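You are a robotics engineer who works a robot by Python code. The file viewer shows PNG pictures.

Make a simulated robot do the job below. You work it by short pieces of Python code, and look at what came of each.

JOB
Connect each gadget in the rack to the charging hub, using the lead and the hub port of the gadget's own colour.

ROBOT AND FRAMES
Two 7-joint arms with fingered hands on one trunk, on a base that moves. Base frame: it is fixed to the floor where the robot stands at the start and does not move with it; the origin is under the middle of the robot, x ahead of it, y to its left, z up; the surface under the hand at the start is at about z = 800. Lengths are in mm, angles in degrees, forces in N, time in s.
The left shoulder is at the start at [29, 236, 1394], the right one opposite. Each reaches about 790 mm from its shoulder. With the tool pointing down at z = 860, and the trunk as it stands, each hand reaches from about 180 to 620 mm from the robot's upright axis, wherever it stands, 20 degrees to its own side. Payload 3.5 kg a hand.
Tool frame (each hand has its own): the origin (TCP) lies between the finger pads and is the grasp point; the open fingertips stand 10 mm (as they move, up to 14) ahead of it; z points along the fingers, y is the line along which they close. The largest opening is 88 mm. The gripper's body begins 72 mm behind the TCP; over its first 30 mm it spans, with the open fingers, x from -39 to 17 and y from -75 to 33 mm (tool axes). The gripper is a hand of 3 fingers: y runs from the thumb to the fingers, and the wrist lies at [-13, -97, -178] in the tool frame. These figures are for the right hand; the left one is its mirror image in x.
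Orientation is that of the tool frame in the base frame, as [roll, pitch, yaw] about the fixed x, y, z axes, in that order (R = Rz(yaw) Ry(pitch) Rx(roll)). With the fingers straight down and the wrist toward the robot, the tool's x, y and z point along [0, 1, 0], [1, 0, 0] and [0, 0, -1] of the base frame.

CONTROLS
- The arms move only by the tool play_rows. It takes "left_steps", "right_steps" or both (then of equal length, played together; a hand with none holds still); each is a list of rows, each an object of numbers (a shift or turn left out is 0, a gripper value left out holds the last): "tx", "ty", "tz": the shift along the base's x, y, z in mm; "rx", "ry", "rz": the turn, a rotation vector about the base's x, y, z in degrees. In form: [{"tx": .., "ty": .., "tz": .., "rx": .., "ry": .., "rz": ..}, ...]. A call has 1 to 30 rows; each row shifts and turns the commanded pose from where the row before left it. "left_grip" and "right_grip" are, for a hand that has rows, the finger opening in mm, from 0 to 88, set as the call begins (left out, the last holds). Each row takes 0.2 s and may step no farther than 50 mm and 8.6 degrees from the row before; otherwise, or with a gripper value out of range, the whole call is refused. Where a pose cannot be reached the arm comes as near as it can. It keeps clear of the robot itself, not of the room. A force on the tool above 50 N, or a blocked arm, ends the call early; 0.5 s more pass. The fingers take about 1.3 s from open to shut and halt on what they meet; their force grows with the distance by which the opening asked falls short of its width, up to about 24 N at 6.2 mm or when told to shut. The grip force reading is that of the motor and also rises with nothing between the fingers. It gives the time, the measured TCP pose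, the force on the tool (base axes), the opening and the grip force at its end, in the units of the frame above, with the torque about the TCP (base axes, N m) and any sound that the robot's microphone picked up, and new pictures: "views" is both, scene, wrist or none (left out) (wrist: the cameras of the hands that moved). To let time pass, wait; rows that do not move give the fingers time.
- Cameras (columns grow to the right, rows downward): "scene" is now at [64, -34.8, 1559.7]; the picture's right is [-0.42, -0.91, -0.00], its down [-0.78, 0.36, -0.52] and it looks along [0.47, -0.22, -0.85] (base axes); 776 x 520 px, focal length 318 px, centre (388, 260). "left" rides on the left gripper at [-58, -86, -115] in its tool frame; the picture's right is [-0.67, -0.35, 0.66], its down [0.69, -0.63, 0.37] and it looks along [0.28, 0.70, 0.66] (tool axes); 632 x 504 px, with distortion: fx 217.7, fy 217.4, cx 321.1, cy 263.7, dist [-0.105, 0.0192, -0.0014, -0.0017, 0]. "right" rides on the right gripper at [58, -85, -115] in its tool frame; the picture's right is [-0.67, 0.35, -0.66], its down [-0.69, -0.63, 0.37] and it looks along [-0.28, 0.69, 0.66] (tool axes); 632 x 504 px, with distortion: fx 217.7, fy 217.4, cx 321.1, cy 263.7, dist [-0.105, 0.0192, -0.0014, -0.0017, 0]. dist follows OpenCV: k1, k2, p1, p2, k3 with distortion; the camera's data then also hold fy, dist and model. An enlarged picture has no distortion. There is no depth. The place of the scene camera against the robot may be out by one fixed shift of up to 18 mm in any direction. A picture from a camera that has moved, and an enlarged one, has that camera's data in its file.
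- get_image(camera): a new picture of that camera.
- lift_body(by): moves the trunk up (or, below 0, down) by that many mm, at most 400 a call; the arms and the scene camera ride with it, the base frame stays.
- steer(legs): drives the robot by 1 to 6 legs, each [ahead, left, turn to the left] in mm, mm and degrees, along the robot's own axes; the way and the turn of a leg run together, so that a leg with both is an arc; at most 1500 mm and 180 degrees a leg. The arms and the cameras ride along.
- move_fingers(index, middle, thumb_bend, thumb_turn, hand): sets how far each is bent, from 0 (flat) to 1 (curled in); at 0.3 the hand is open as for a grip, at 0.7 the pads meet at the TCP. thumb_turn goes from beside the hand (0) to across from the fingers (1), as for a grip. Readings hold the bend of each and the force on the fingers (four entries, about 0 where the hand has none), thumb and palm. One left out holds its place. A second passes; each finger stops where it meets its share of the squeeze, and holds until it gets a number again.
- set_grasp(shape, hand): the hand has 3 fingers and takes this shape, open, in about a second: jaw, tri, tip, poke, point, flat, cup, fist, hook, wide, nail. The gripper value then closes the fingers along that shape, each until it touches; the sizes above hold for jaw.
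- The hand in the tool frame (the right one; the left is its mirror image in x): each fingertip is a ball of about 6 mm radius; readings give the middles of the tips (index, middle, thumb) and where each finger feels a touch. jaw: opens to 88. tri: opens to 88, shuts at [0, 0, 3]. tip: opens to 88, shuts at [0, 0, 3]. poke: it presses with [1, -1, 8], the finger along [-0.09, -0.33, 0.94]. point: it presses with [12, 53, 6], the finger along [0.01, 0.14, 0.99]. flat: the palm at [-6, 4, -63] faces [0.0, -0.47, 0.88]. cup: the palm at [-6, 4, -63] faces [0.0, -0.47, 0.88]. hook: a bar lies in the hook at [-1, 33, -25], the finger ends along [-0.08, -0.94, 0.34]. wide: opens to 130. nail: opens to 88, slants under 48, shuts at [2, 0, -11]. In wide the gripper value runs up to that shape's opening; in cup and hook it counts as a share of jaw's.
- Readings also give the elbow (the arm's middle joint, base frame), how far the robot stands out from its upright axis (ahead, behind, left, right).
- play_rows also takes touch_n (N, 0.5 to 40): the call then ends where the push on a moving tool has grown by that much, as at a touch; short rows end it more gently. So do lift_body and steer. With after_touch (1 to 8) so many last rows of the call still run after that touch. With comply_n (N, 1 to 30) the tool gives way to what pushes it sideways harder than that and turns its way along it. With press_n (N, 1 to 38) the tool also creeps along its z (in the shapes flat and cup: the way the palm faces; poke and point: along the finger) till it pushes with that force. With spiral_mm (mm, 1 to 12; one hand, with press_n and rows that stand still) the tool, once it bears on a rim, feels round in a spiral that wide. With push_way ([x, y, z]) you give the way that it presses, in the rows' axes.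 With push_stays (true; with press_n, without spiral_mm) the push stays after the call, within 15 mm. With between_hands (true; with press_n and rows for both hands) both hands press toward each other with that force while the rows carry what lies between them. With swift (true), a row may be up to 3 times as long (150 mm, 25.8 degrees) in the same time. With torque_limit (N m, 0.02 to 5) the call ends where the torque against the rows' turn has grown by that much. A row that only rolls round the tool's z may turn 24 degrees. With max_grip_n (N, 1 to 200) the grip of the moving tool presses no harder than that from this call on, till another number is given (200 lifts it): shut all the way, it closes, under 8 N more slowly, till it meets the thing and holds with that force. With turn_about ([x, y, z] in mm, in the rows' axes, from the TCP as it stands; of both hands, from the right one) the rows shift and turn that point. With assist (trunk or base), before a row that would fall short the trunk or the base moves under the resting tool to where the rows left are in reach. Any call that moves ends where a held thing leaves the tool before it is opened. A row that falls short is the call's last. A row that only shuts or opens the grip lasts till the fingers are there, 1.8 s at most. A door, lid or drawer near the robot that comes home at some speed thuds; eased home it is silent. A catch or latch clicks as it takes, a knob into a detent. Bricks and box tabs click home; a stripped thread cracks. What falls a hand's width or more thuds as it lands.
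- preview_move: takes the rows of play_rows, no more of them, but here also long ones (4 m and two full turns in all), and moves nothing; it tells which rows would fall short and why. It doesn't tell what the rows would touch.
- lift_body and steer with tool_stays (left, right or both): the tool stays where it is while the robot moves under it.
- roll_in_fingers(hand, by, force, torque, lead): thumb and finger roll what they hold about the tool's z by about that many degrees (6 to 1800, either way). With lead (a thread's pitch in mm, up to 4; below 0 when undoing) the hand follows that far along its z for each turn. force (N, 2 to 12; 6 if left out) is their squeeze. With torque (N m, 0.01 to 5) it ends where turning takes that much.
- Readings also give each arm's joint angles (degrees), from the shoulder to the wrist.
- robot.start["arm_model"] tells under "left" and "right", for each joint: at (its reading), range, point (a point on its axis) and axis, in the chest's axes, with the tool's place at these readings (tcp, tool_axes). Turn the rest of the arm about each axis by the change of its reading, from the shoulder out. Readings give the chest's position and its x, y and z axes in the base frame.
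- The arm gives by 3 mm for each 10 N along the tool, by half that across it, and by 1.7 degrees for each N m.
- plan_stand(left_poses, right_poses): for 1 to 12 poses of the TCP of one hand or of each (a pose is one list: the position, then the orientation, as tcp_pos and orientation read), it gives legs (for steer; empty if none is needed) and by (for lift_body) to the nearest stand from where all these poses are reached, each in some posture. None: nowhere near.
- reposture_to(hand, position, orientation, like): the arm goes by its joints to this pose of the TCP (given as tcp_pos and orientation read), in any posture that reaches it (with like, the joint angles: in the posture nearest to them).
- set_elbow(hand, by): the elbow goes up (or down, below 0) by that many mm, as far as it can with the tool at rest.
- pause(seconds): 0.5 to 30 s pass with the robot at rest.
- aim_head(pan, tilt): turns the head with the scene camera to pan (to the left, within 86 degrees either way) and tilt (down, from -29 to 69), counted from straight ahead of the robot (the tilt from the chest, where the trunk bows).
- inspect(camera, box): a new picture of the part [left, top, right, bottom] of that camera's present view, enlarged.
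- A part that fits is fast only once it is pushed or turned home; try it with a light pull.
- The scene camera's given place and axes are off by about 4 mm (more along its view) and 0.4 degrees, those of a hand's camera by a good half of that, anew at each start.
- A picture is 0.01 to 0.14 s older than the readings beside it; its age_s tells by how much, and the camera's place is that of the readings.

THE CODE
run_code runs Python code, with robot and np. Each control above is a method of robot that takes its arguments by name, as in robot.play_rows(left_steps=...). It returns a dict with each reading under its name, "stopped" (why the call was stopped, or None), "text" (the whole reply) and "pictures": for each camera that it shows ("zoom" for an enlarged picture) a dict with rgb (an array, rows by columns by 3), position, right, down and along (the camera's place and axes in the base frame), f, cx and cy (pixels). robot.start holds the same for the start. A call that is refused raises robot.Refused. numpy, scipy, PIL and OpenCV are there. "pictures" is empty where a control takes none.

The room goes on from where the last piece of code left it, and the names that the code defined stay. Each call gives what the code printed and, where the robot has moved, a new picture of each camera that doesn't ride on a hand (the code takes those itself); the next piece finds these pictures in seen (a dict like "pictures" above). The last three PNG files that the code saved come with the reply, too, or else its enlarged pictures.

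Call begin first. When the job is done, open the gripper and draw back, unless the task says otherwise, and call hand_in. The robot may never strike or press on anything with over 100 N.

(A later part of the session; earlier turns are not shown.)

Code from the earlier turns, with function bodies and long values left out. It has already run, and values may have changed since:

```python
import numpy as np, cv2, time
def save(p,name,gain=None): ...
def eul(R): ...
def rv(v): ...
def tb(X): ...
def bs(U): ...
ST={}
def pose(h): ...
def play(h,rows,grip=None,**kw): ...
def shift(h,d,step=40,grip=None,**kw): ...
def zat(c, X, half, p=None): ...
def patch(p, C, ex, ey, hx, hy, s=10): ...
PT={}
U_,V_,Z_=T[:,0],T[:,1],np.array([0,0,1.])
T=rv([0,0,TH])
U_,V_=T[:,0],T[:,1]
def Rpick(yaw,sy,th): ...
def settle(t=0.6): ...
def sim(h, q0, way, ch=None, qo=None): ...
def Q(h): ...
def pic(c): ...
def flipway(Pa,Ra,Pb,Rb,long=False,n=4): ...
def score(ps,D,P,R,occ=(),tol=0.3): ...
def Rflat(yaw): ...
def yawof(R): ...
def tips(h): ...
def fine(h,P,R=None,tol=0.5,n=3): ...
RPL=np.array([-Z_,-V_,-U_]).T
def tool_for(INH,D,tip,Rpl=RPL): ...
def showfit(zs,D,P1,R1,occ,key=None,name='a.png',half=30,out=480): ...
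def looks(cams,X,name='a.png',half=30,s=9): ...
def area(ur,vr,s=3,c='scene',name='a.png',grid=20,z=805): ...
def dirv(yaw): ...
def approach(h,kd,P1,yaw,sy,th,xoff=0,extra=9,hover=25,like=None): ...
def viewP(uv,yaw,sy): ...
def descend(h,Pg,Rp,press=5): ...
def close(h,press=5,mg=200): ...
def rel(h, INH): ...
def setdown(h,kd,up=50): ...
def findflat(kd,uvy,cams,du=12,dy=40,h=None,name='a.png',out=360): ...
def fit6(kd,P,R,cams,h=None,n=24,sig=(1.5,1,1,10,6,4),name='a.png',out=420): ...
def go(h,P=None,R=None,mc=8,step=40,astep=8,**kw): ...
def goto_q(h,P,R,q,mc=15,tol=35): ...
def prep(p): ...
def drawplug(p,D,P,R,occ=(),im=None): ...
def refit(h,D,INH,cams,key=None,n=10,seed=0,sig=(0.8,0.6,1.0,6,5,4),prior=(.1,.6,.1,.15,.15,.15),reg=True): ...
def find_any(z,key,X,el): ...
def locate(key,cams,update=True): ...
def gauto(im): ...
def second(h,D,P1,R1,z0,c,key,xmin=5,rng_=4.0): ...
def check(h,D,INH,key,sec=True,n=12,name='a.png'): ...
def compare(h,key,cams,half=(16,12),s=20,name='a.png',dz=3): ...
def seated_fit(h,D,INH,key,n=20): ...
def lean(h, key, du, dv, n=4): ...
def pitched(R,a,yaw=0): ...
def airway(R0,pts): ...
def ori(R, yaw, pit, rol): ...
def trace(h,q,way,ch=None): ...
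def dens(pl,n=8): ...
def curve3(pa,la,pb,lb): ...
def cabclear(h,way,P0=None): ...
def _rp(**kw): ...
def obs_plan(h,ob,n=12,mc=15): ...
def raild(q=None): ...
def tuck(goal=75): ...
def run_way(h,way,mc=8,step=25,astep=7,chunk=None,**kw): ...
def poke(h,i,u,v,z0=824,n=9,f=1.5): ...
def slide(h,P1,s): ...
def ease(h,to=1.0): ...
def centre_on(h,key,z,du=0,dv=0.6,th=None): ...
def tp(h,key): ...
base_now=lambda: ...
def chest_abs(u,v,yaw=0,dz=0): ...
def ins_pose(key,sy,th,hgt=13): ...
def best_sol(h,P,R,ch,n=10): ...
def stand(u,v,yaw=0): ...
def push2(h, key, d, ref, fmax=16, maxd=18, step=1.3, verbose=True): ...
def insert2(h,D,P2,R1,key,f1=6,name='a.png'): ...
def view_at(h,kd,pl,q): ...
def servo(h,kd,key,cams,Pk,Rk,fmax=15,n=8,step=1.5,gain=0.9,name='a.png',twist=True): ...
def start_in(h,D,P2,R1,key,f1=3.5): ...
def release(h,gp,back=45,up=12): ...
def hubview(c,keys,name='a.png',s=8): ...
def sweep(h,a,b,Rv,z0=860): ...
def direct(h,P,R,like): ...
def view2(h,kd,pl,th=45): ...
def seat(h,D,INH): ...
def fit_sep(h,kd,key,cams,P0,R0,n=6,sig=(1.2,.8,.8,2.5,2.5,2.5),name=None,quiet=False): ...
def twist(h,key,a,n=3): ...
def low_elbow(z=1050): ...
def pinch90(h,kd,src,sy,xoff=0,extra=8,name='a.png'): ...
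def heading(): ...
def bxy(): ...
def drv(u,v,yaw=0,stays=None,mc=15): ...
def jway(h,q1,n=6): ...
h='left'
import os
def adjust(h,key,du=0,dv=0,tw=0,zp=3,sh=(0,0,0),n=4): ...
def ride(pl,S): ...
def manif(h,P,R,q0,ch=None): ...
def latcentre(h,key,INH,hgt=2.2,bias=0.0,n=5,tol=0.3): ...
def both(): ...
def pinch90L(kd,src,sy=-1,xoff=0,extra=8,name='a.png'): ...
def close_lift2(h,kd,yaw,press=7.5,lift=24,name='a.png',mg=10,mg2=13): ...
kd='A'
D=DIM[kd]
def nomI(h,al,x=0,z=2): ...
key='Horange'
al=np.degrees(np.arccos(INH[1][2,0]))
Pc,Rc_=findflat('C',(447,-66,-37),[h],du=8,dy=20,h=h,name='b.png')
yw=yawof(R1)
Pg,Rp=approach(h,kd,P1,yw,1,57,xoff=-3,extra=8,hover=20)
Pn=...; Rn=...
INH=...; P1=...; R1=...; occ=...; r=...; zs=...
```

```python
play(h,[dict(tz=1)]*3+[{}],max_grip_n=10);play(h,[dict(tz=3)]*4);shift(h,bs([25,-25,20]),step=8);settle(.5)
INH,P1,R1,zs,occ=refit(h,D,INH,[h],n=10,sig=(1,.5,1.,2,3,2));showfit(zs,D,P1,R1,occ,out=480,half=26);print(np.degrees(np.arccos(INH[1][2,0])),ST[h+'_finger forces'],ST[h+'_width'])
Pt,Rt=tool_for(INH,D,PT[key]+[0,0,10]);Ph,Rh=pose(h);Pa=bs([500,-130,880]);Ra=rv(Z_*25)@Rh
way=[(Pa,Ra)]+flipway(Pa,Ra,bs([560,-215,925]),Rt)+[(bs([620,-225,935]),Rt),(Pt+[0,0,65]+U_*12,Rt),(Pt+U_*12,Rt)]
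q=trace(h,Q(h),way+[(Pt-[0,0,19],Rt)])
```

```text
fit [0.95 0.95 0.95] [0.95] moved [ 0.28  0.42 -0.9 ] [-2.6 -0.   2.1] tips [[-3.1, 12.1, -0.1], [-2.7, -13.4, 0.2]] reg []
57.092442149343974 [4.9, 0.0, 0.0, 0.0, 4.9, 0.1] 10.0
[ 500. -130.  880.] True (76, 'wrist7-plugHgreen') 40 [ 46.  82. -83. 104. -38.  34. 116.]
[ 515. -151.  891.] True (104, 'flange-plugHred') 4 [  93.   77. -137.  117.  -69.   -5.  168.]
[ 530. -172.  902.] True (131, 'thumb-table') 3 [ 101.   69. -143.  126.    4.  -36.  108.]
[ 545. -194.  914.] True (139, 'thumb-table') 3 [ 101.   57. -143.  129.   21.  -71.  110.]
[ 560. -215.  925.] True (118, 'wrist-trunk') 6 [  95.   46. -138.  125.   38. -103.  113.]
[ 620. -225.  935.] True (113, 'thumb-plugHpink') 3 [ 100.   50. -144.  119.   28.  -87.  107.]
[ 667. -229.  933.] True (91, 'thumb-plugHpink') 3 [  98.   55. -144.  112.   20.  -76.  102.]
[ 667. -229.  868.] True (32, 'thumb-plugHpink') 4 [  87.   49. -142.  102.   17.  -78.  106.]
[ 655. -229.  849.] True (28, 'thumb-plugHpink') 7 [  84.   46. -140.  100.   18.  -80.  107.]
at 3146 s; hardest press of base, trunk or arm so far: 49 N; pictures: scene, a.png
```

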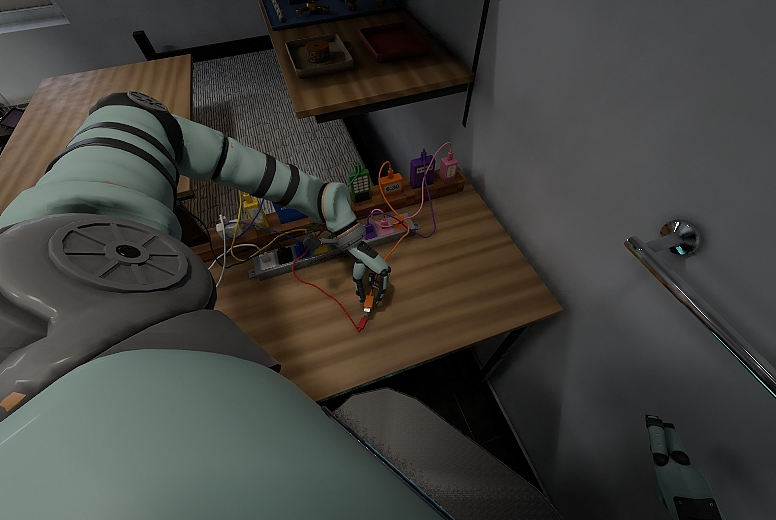

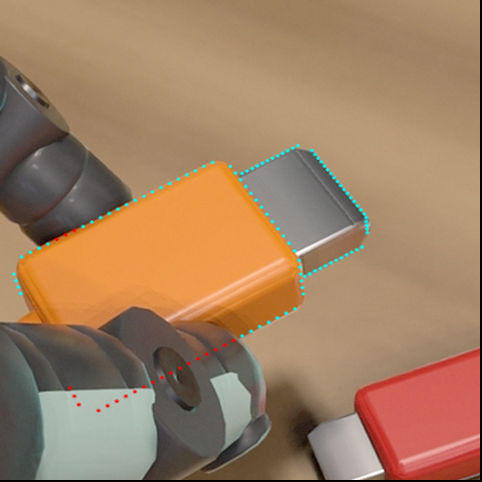

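```python
res=[];Ph,Rh=pose(h);y0=yawof(Rh@INH[1])
for yaw in (185,205,225,245):
  for pa in ([500,-130,880],[520,-180,880],[520,-100,870]):
    for mid in ([570,-215,915],[590,-200,915],[560,-260,915]):
        Pa=bs(pa);Ra=rv(Z_*(yaw-y0))@Rh
        w=flipway(Ph,Rh,Pa,Ra,False,3)+flipway(Pa,Ra,bs(mid),Rt,False,5)+[(bs([620,-225,930]),Rt),(Pt+[0,0,60]+U_*12,Rt),(Pt+U_*12,Rt)]
        s=sim(h,Q(h),w+[(Pt-[0,0,19],Rt)])
        if s[1]: res.append((min(s[3],s[2][0]),yaw,pa,mid,s[0].round(),w))
res.sort(key=lambda x:-x[0])
for x in res[:6]: print(round(x[0]),x[1:5])
way=res[0][5];q=trace(h,Q(h),way)
```

```text
20 (225, [520, -180, 880], [560, -260, 915], array([  73.,   55., -123.,  101.,   13.,  -78.,   92.]))
17 (225, [520, -180, 880], [590, -200, 915], array([  71.,   56., -118.,  101.,   12.,  -77.,   88.]))
17 (225, [520, -180, 880], [570, -215, 915], array([  72.,   56., -120.,  101.,   13.,  -78.,   90.]))
17 (205, [520, -100, 870], [560, -260, 915], array([  73.,   55., -123.,  101.,   13.,  -78.,   92.]))
16 (245, [520, -180, 880], [560, -260, 915], array([  63.,   59., -108.,  101.,   10.,  -76.,   80.]))
16 (245, [520, -180, 880], [590, -200, 915], array([  60.,   60., -104.,  101.,    9.,  -75.,   77.]))
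[ 491. -123.  858.] True (71, 'wrist7-plugHgreen') 41 [ 43.  80. -83. 103. -38.  32. 114.]
[ 505. -151.  869.] True (83, 'wrist7-plugHgreen') 32 [ 41.  83. -83. 112. -25.   4. 132.]
[ 520. -180.  880.] True (92, 'knuckle-plugHpink') 23 [ 45.  82. -87. 121.  -6. -29. 147.]
[ 528. -196.  887.] True (101, 'knuckle-plugHpink') 21 [  61.   79. -100.  123.   10.  -44.  129.]
[ 536. -212.  894.] True (119, 'knuckle-plugHpink') 20 [  69.   73. -105.  124.   21.  -59.  117.]
[ 544. -228.  901.] True (126, 'thumb-table') 20 [  75.   65. -109.  123.   28.  -75.  107.]
[ 552. -244.  908.] True (72, 'cam-forearm') 22 [  78.   58. -112.  121.   32.  -89.   99.]
[ 560. -260.  915.] True (66, 'cam-forearm') 25 [  79.   51. -116.  117.   34.  -99.   91.]
[ 620. -225.  930.] True (67, 'cam-forearm') 25 [  83.   62. -122.  119.   24.  -87.   88.]
[ 667. -229.  928.] True (69, 'cam-forearm') 23 [  84.   64. -124.  112.   18.  -76.   85.]
[ 667. -229.  868.] True (32, 'thumb-plugHpink') 23 [  76.   58. -124.  102.   13.  -76.   90.]
at 3146 s; hardest press of base, trunk or arm so far: 49 N; pictures: none, as the robot has not moved
```

```python
run_way(h,way[:8],step=14,astep=6,mc=0);settle(.6);print(Q(h),ST[h+'_finger forces'])
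p=pic(h);save(cv2.resize(gauto(p['rgb']),None,fx=1.8,fy=1.8,interpolation=cv2.INTER_CUBIC),'b.png')
zz=area((520,800),(-380,-100),s=3)
```

```text
[  77.7   52.  -113.2  117.6   33.6 -100.1   88.8] [4.7, 0.0, 0.1, 0.0, 4.8, 0.0]
at 3156 s; hardest press of base, trunk or arm so far: 49 N; pictures: scene, b.png, a.png
```

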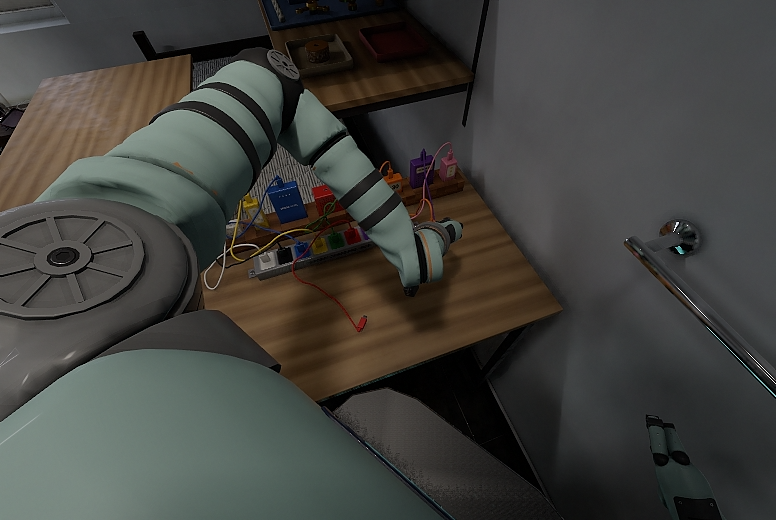

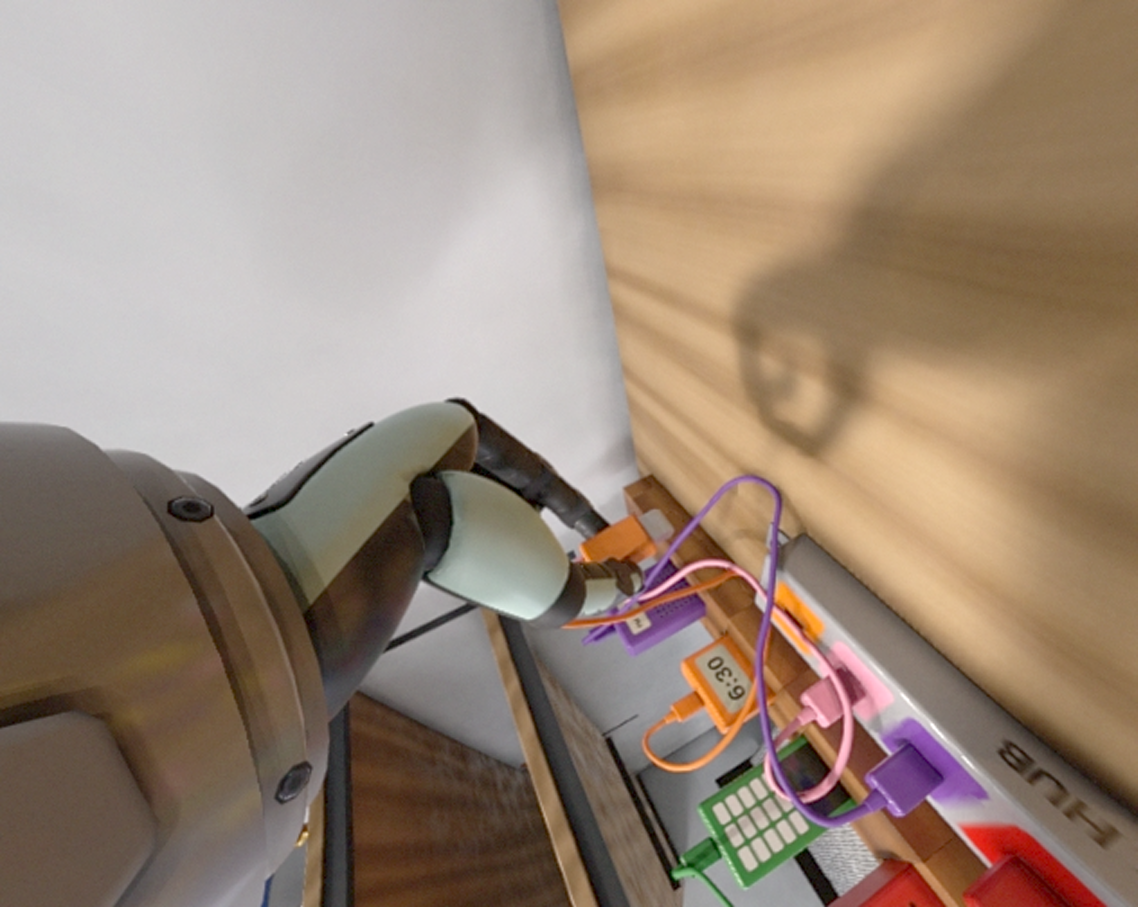

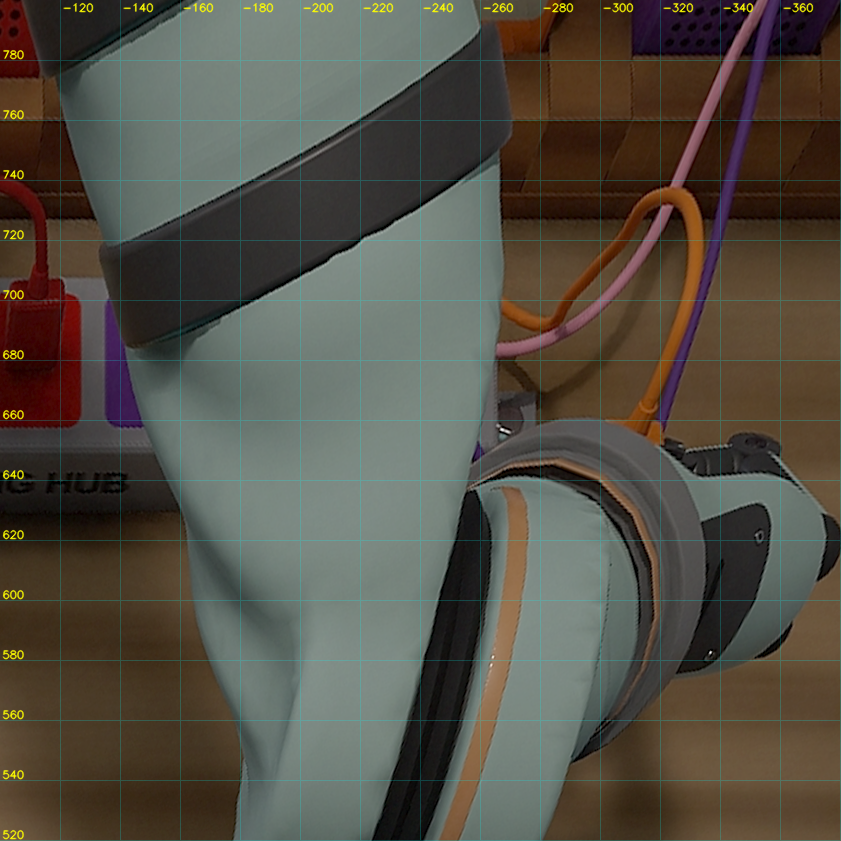

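```python
run_way(h,[(bs([620,-240,935]),Rt),(Pt+[0,0,60]+U_*13,Rt)],step=10,mc=0);settle(.6)
z=zat(h,PT[key]+[0,0,35],150);X=PT[key]+[0,0,35];v=X-z['position'];v/=np.linalg.norm(v);ex=np.cross(v,Z_);ex/=np.linalg.norm(ex)
def wide(name='a.png',dz=25,hw=(75,55),s=6.5):
    X=PT[key]+[0,0,dz];z=zat(h,X,150);v=X-z['position'];v/=np.linalg.norm(v);ex=np.cross(v,Z_);ex/=np.linalg.norm(ex)
    save(gauto(patch(z,X,ex,np.cross(v,ex),hw[0],hw[1],s)),name)
wide('b.png',35)
r=shift(h,[0,0,-35],step=5,touch_n=2);settle(.6);print(r['stopped'],tb(ST[h+'_mean force']),tp(h,key));wide('a.png',25)
```

```text
None [-0.07  0.53  0.04] [[15.0, -10.7, 59.6], [13.7, 14.5, 57.6]]
at 3162 s; hardest press of base, trunk or arm so far: 49 N; pictures: scene, b.png, a.png
```

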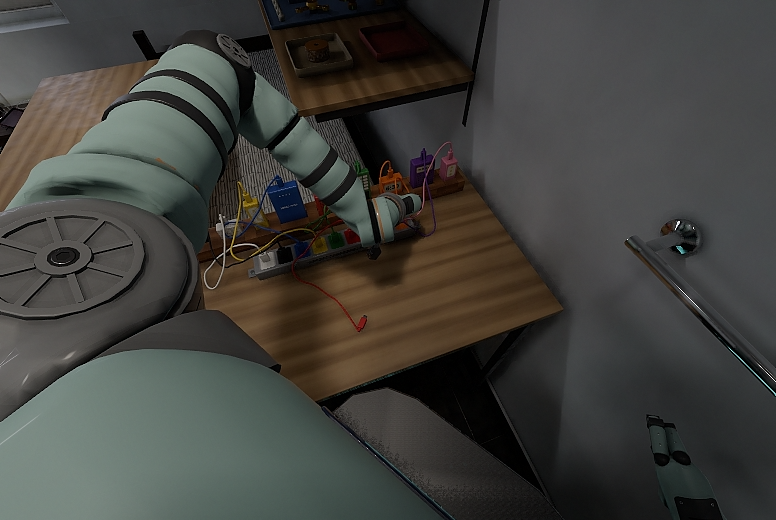

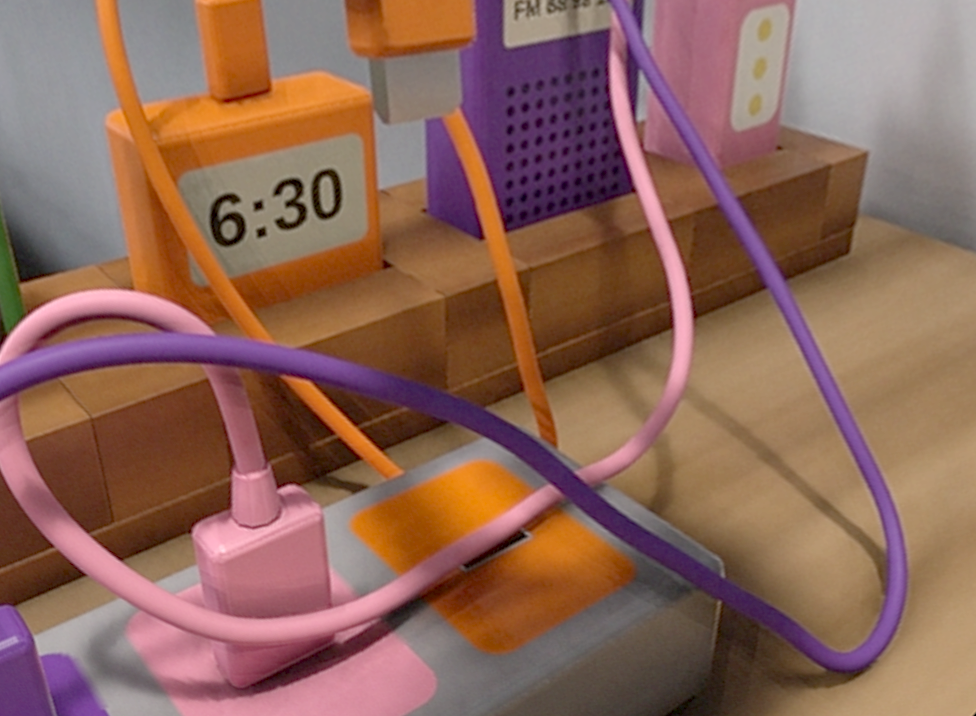

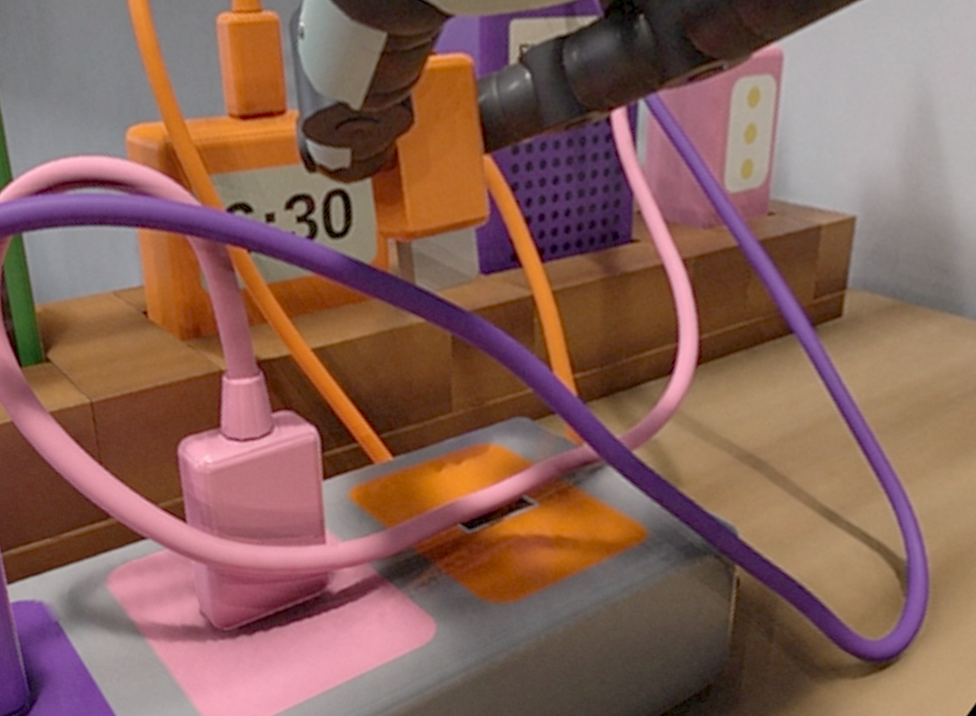

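```python
INH,P1,R1,zs,occ=refit(h,D,INH,[h],None,n=8,sig=(.8,.4,.8,2,2,2));tip=P1+R1[:,0]*(D['L']/2+D['l']);print(tb(tip-PT[key]),eul(RPL.T@R1))
d=PT[key]+bs([11,-6,8])-tip;r=shift(h,d*[1,1,0],step=4);r=shift(h,d*[0,0,1],step=4,touch_n=2);settle(.6);print(r['stopped'],tb(ST[h+'_mean force']),tp(h,key))
INH,P1,R1,zs,occ=refit(h,D,INH,[h],None,n=8,sig=(.8,.4,.8,2,2,2));tip=P1+R1[:,0]*(D['L']/2+D['l']);print(tb(tip-PT[key]),eul(RPL.T@R1))
wide('a.png',15,(55,38),9)
```

```text
fit [0.88 0.88 0.88] [0.88] moved [0.47 0.16 0.58] [ 2.3 -7.2  1.6] tips [[-3.3, 12.0, -0.7], [-2.0, -13.2, 1.2]] reg []
[10.9   1.07 33.76] [ 2.   -6.96  1.94]
None [-0.1   0.22  0.27] [[15.4, -17.9, 34.3], [15.0, 7.4, 33.8]]
fit [0.94 0.94 0.94] [0.94] moved [-0.45 -0.16 -0.05] [-0.5  1.1 -2.7] tips [[-3.4, 12.0, -0.7], [-2.5, -13.3, 0.5]] reg []
[12.44 -5.4   8.55] [ 1.77 -5.89 -0.68]
at 3165 s; hardest press of base, trunk or arm so far: 49 N; pictures: scene, a.png
```

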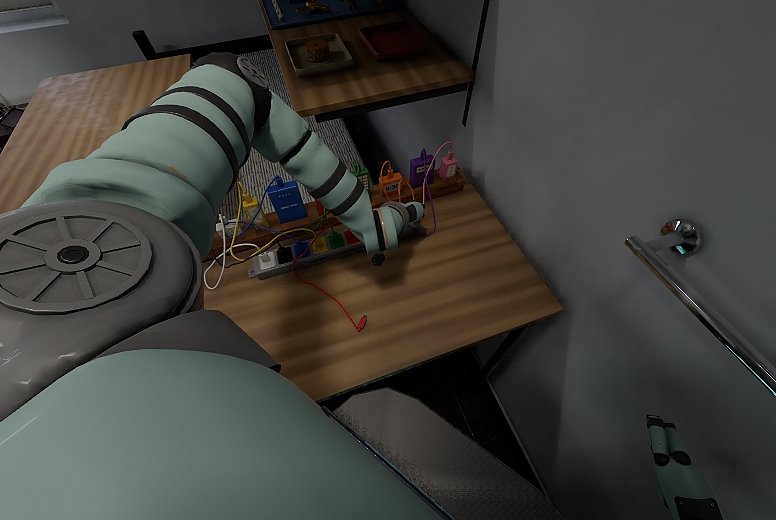

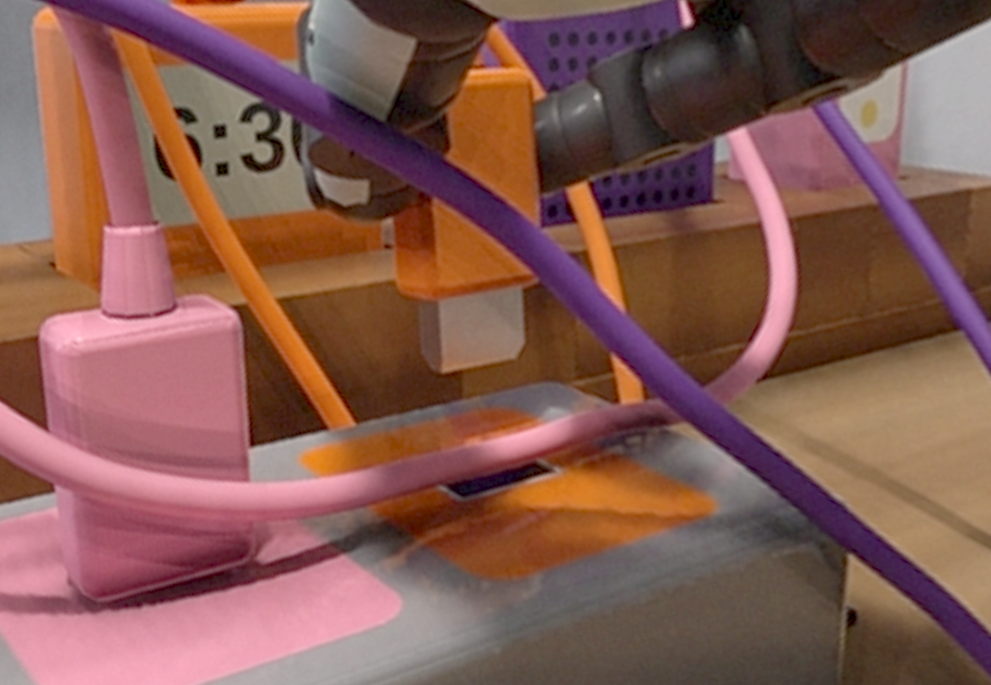

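```python
r=shift(h,[0,0,-7.3],step=2,touch_n=1.5);print(r['stopped']);settle(.5);wide('b.png',12,(45,26),10)
r=shift(h,bs([-30,0,0]),step=2.5,touch_n=2.5);print(r['stopped']);settle(1.0);wide('a.png',12,(45,26),10)
cv2.imwrite('a.png',np.vstack([cv2.imread('b.png'),cv2.imread('a.png')]));os.remove('b.png');print(tp(h,key),tb(ST[h+'_mean force']))
```

```text
None
None
[[-14.3, -17.8, 27.4], [-13.2, 8.0, 29.9]] [0.02 0.14 0.22]
at 3171 s; hardest press of base, trunk or arm so far: 49 N; pictures: scene, a.png
```

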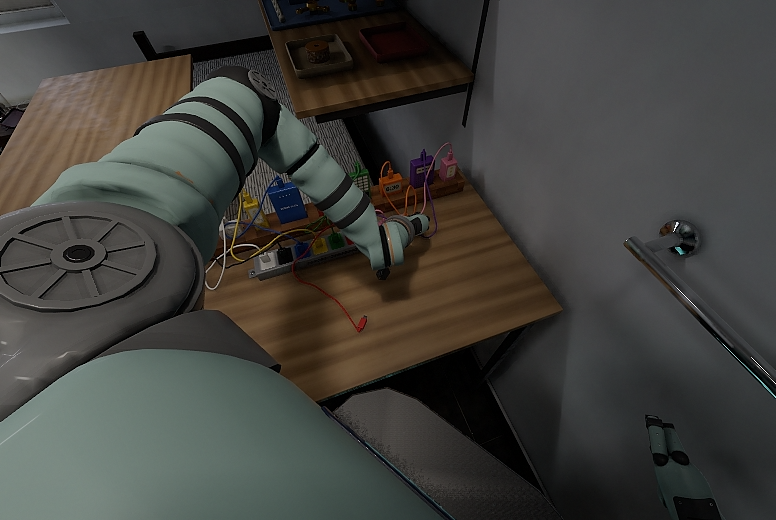

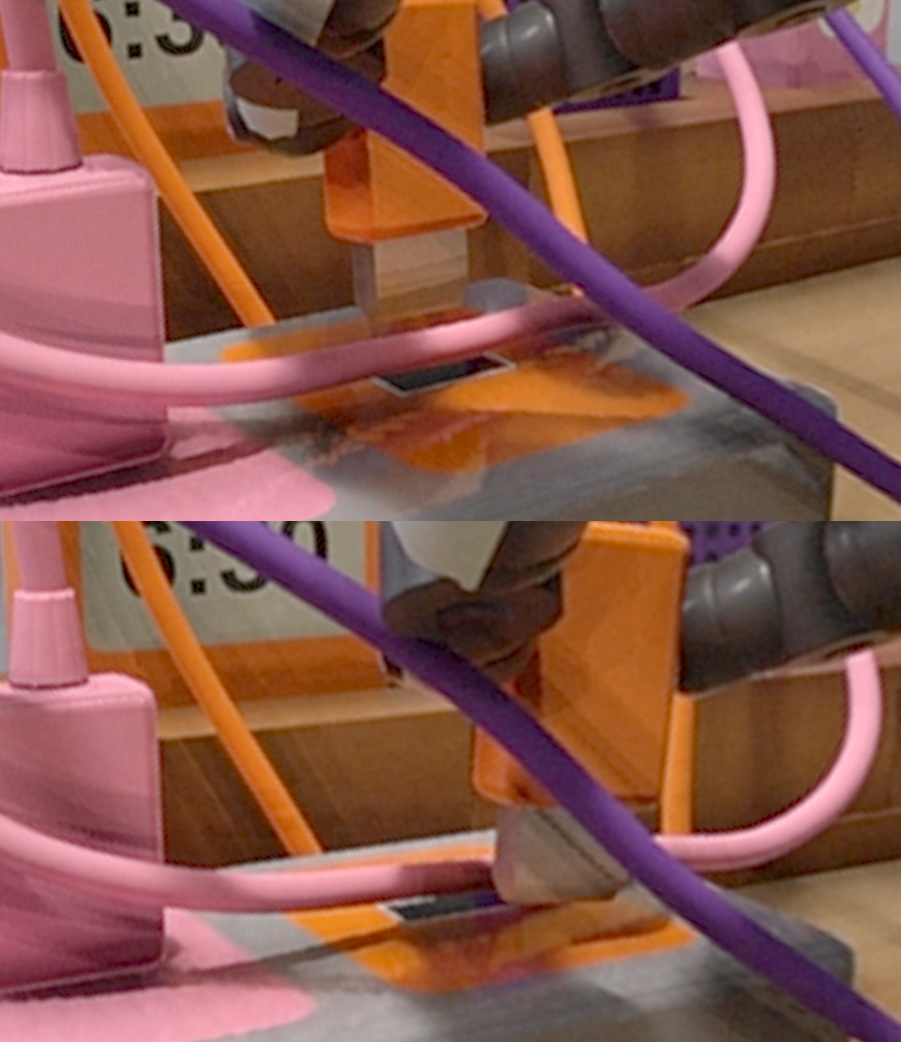

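```python
shift(h,[0,0,7],step=3);shift(h,bs([29,0,0]),step=5);shift(h,[0,0,-6],step=3)
r=play(h,[dict(tz=-0.8)]*10,touch_n=1.0);print(tp(h,key),r[h+'_finger forces']);shift(h,[0,0,0.8],step=1);settle(.5);wide('b.png',12,(45,26),10)
r=shift(h,bs([-18,0,0]),step=2,touch_n=2);print(r['stopped']);settle(.6);wide('a.png',12,(45,26),10)
cv2.imwrite('a.png',np.vstack([cv2.imread('b.png'),cv2.imread('a.png')]));os.remove('b.png');print(tp(h,key),tb(ST[h+'_mean force']))
```

```text
STOP stopped in row 7 (left hand): the force on the tool changed by as much as was asked; the commanded pose now lies on the row's line, as far along as the tool got
[[13.5, -17.4, 24.3], [14.6, 8.5, 26.8]] [5.1, 0.0, 0.1, 0.1, 5.2, 0.0]
None
[[-3.3, -15.8, 25.6], [-2.2, 10.1, 28.1]] [ 0.34 -0.02  0.22]
at 3180 s; hardest press of base, trunk or arm so far: 49 N; pictures: scene, a.png
```

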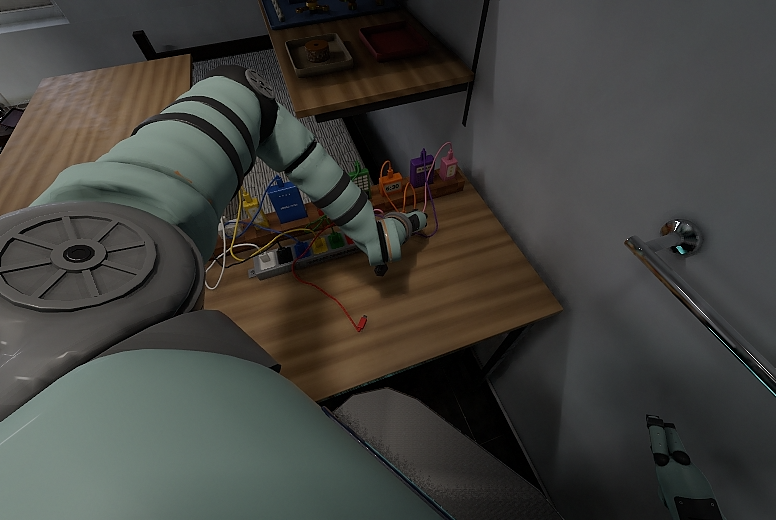

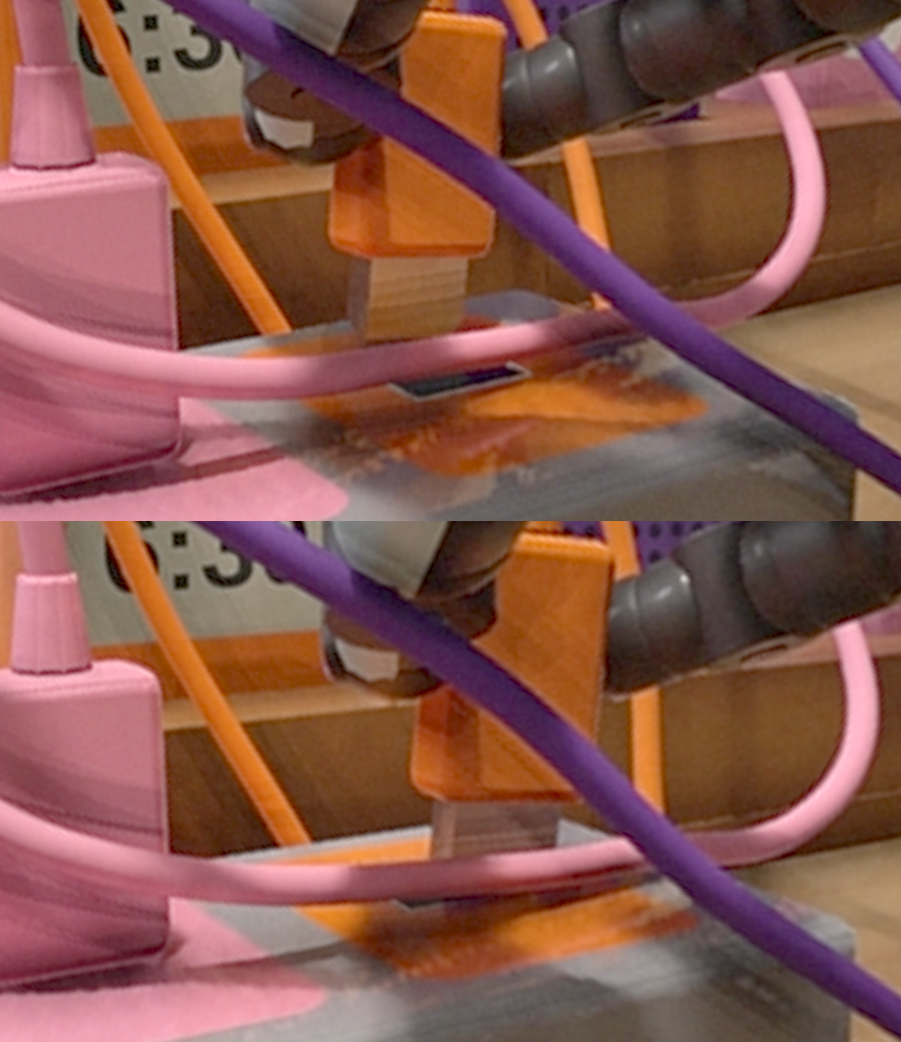

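```python
r=shift(h,bs([-20,0,0]),step=2,touch_n=2);print(r['stopped']);settle(.8);wide('b.png',12,(45,26),10)
r=shift(h,bs([27,3,1.5]),step=3,touch_n=2);print(r['stopped']);settle(1.0);wide('a.png',12,(45,26),10)
cv2.imwrite('a.png',np.vstack([cv2.imread('b.png'),cv2.imread('a.png')]));os.remove('b.png');print(tp(h,key),tb(ST[h+'_mean force']))
```

```text
None
None
[[3.5, -13.3, 24.9], [5.2, 9.1, 27.7]] [-0.36 -0.25  0.11]
at 3187 s; hardest press of base, trunk or arm so far: 49 N; pictures: scene, a.png
```

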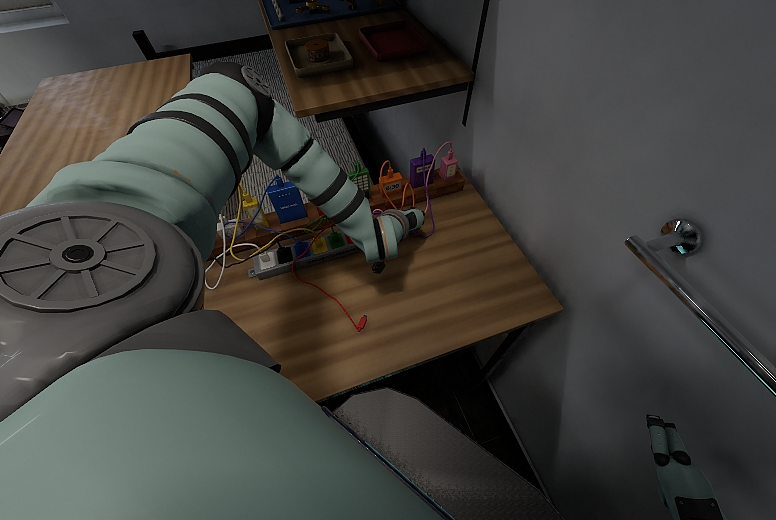

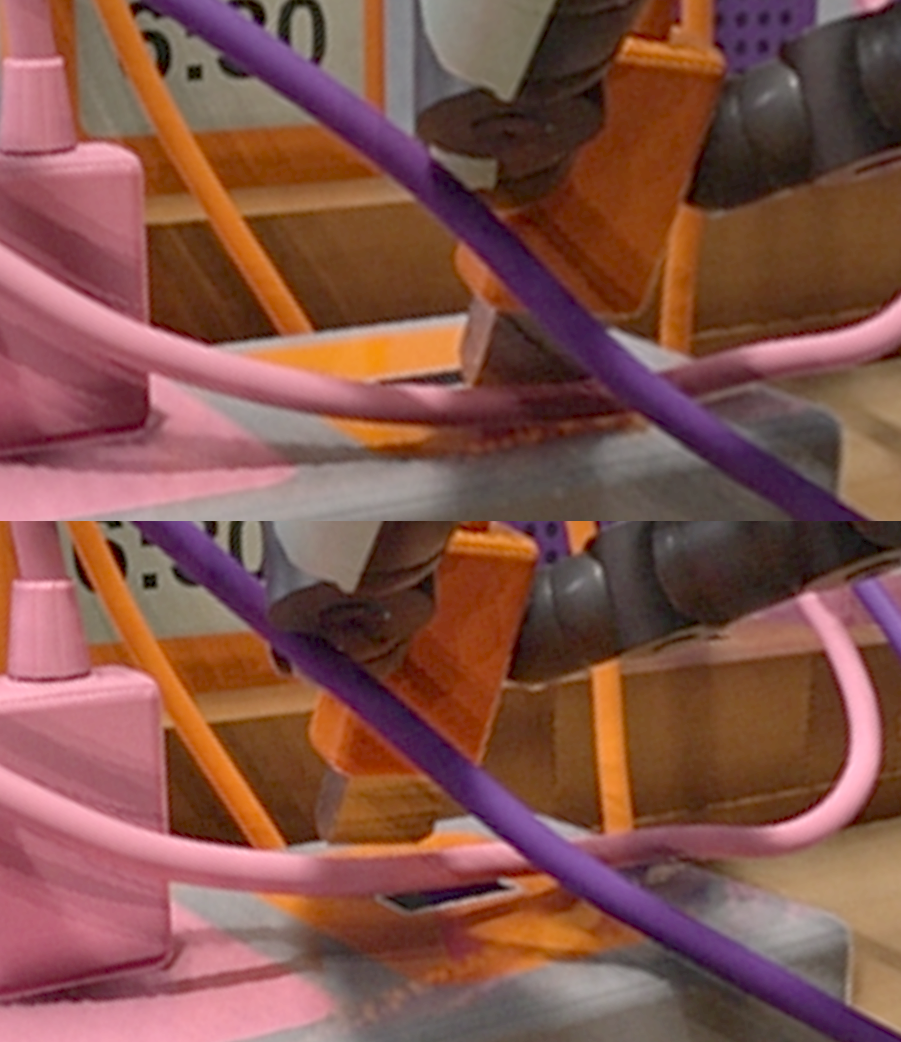

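```python
shift(h,bs([0,0,8]),step=3);settle(.5)
best=[]
for al in (36,43,50):
    I1,P1,R1,zs,occ=refit(h,D,nomI(h,al,-3,0),[h],None,n=6,sig=(1,.4,1,2,3,2));best.append((score(zs,D,P1,R1,occ),I1,P1,R1))
s,INH,P1,R1=max(best,key=lambda x:x[0]);print(s,np.degrees(np.arccos(INH[1][2,0])),rel(h,INH),eul(RPL.T@R1),ST[h+'_finger forces'],ST[h+'_width'])
showfit(zs,D,P1,R1,occ,out=500,half=28)
```

```text
fit [0.68 0.66 0.64] [0.67] moved [ 0.58 -0.08 -3.02] [ 3.1 -9.4  0.2] tips [[-2.3, 10.9, 3.5], [-3.8, -11.7, 3.6]] reg []
fit [0.66 0.66 0.61] [0.65] moved [ 0.21  0.02 -3.55] [ 5.4 -2.6  0.4] tips [[-2.2, 11.0, 3.2], [-3.8, -11.6, 4.3]] reg []
fit [0.45 0.43 0.4 ] [0.44] moved [-1.54 -0.03 -1.21] [0.3 3.9 0. ] tips [[-0.8, 10.6, 1.6], [-2.3, -12.0, 0.6]] reg []
0.6672399 45.3527240161614 [[-2.3, 10.9, 3.5], [-3.8, -11.7, 3.6]] [ 5.41 12.07 -2.23] [4.1, 0.1, 0.1, 0.0, 4.0, 0.0] 10.2
at 3193 s; hardest press of base, trunk or arm so far: 49 N; pictures: scene, a.png
```

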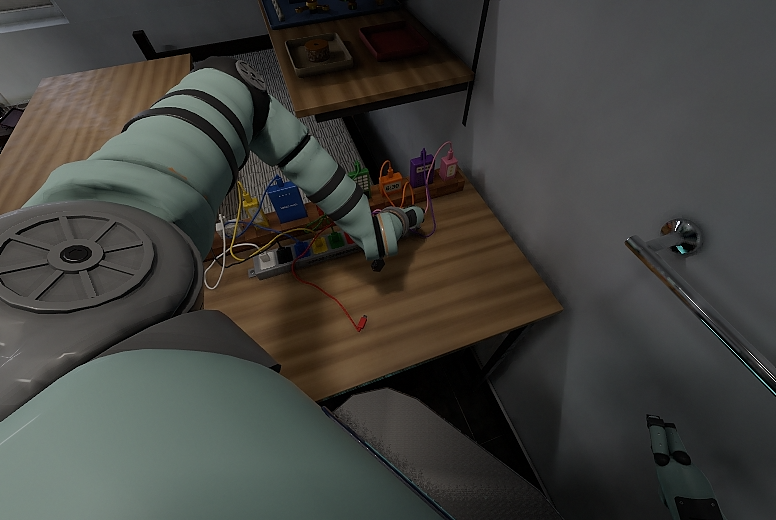

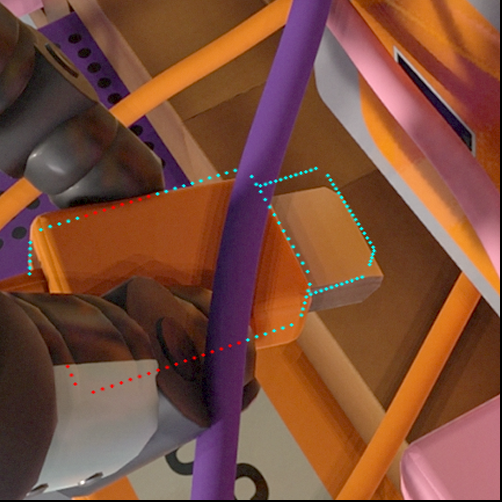

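```python
best=[]
for al,z0 in ((28,4),(35,4),(42,4.5),(35,2)):
    I1,P1,R1,zs,occ=refit(h,D,nomI(h,al,-3,z0),[h],None,n=6,sig=(1,.4,1,3,3,3));best.append((score(zs,D,P1,R1,occ),I1,P1,R1,zs,occ))
s,INH,P1,R1,zs,occ=max(best,key=lambda x:x[0]);print(s,np.degrees(np.arccos(INH[1][2,0])),rel(h,INH),eul(RPL.T@R1),ST[h+'_finger forces'],ST[h+'_width'])
showfit(zs,D,P1,R1,occ,out=500,half=28)
```

```text
fit [0.9  0.64 0.51] [0.91] moved [ 0.52 -0.12  1.69] [  6.1 -15.6  -7.6] tips [[-3.4, 10.6, 3.0], [-1.9, -12.0, 3.5]] reg []
fit [0.91 0.91 0.91] [0.92] moved [ 0.03 -0.19  1.37] [ 4.4 -8.4 -7.3] tips [[-3.3, 10.7, 3.0], [-1.8, -12.0, 3.2]] reg []
fit [0.92 0.91 0.91] [0.92] moved [-0.41 -0.25  1.63] [ 3.6 -1.6 -7.3] tips [[-3.2, 10.7, 2.9], [-1.7, -11.9, 3.1]] reg []
fit [0.92 0.92 0.91] [0.92] moved [-0.28 -0.38 -0.38] [ 3.9 -8.6 -7.3] tips [[-3.0, 10.8, 2.8], [-1.5, -11.8, 2.8]] reg []
0.91831344 44.18701895120922 [[-3.0, 10.8, 2.8], [-1.5, -11.8, 2.8]] [ 3.31 13.89 -9.8 ] [4.1, 0.1, 0.1, 0.0, 4.0, 0.0] 10.2
at 3198 s; hardest press of base, trunk or arm so far: 49 N; pictures: a.png
```

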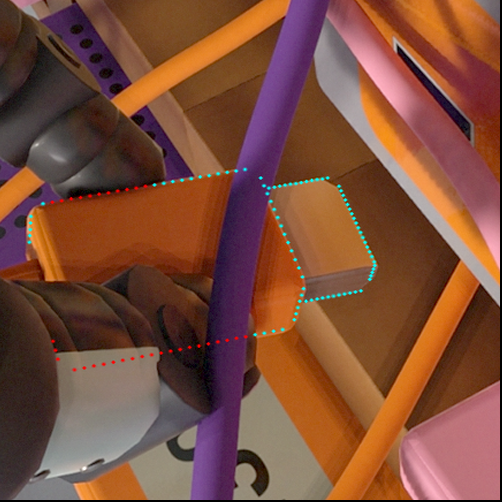

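```python
Ph,Rh=pose(h);play(h,[{}],max_grip_n=6);shift(h,bs([6,-4,50]),step=6)
back=[(bs([620,-240,935]),Rt)]+way[:8][::-1][:6]
run_way(h,back,step=12,astep=6,mc=0);print(ST[h+'_finger forces'],ST[h+'_width'],Q(h),tb(pose(h)[0]))
Rn=Rpick(178,1,55);go(h,bs([497,-132,840]),Rn,step=12,astep=6,mc=0);settle(.5);print(ST[h+'_finger forces'],ST[h+'_width'],Q(h))
zz=area((440,800),(-340,-20),s=2.6)
```

```text
[3.4, 0.1, 0.0, 0.1, 3.3, 0.1] 8.4 [ 42.3  82.7 -85.  120.6  -7.3 -27.9 146.2] [ 521.63 -180.21  879.7 ]
[3.3, 0.1, 0.0, 0.1, 3.4, 0.0] 8.4 [ 34.8  77.1 -75.2  99.5 -39.9  31.2 118.6]
at 3216 s; hardest press of base, trunk or arm so far: 49 N; pictures: scene, a.png
```

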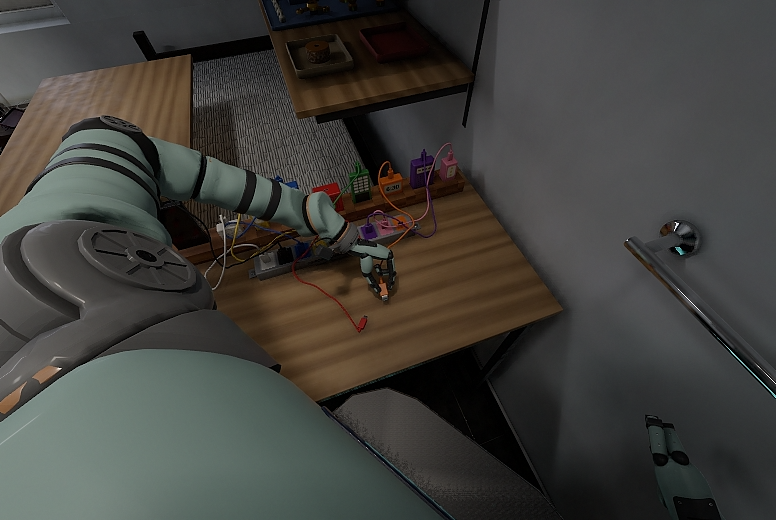

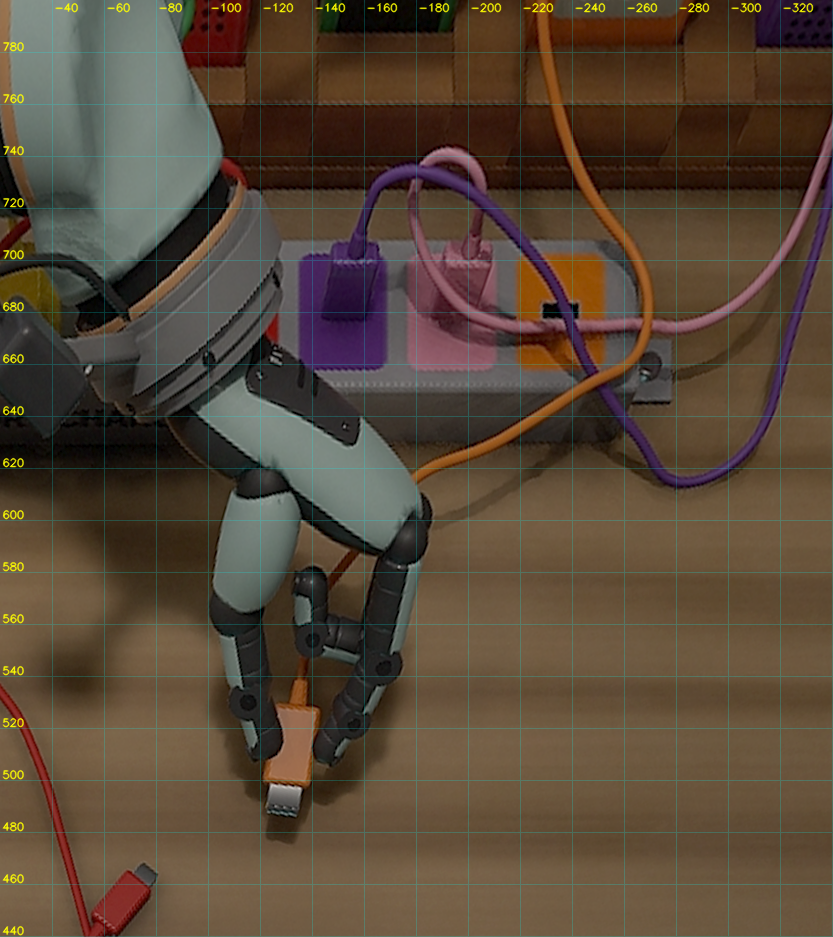

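```python
shift(h,[0,0,-18],step=6);r=play(h,[dict(tz=-1.5)]*9,touch_n=2);play(h,[{}]*3,grip=25,max_grip_n=12);shift(h,[0,0,12],step=4)
go(h,viewP((494,-130),170,1)-U_*8,Rpick(170,1,58),step=12,mc=0);settle(.5)
P1,R1=findflat(kd,(494,-130,170),[h],du=14,dy=25,h=h,name='a.png')
Pc,Rc_=findflat('C',(448,-66,-38),[h],du=8,dy=20,h=h,name='b.png')
```

```text
STOP stopped in row 7 (left hand): the force on the tool changed by as much as was asked; the commanded pose now lies on the row's line, as far along as the tool got
found A [ 504.6  -128.23] 172.4 [0.57 0.57 0.57]
found C [451.25 -66.45] -40.1 [0.98 0.98 0.98]
at 3226 s; hardest press of base, trunk or arm so far: 49 N; pictures: scene, a.png, b.png
```

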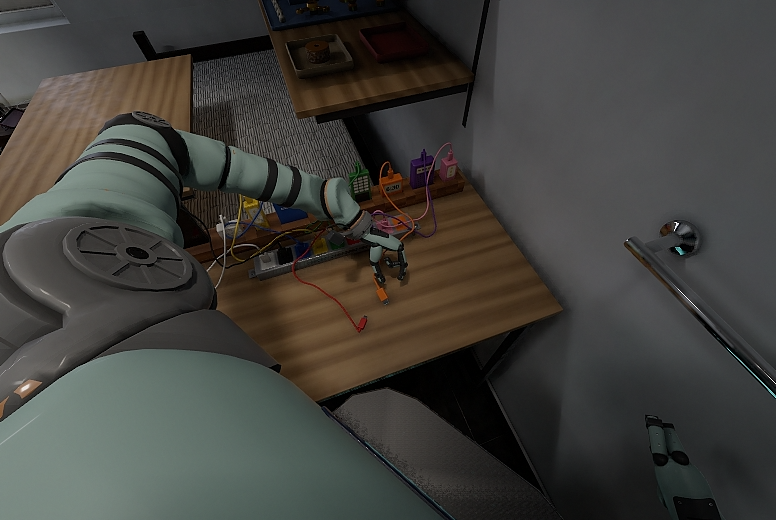

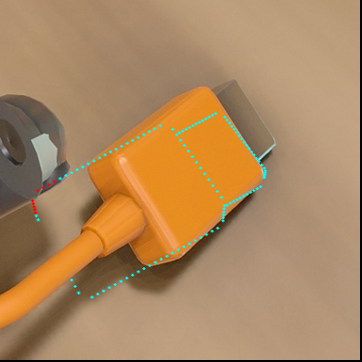

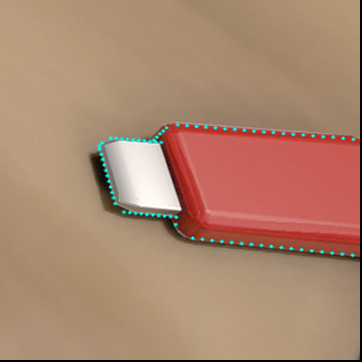

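```python
looks([h,'scene'],bs([497,-130,808]),half=35,s=8,name='b.png')
out=[]
for rol in (90,-90,50,-50):
  for yw_ in (200,215):
    try:
        P_,R_=fit6(kd,bs([497,-128,809]),Rflat(yw_)@rv([rol,0,0]),[h],h=h,n=6,sig=(3,3,1,10,4,6),name=None);out.append((P_,R_))
    except Exception as e: print(e)
```

```text
fit6 [ 497.31 -127.03  810.49] [  88.6  -16.7 -162.7] [0.32 0.31 0.3 ]
fit6 [ 495.61 -127.87  808.48] [  82.4  -14.1 -150. ] [0.27 0.25 0.25]
fit6 [ 505.85 -123.83  812.72] [-101.9  -11.8 -161.6] [0.39 0.33 0.32]
fit6 [ 504.07 -122.7   814.22] [-106.    13.4 -152. ] [0.35 0.31 0.28]
fit6 [ 494.97 -127.37  808.03] [  38.3   21.9 -164.7] [0.66 0.43 0.41]
fit6 [ 498.55 -126.25  807.59] [  57.3   12.  -149.2] [0.37 0.28 0.26]
fit6 [ 497.7  -126.45  809.91] [ -41.1   19.4 -151.3] [0.52 0.39 0.38]
fit6 [ 497.41 -126.87  809.95] [ -56.1   15.7 -145.8] [0.41 0.41 0.39]
at 3226 s; hardest press of base, trunk or arm so far: 49 N; pictures: b.png
```

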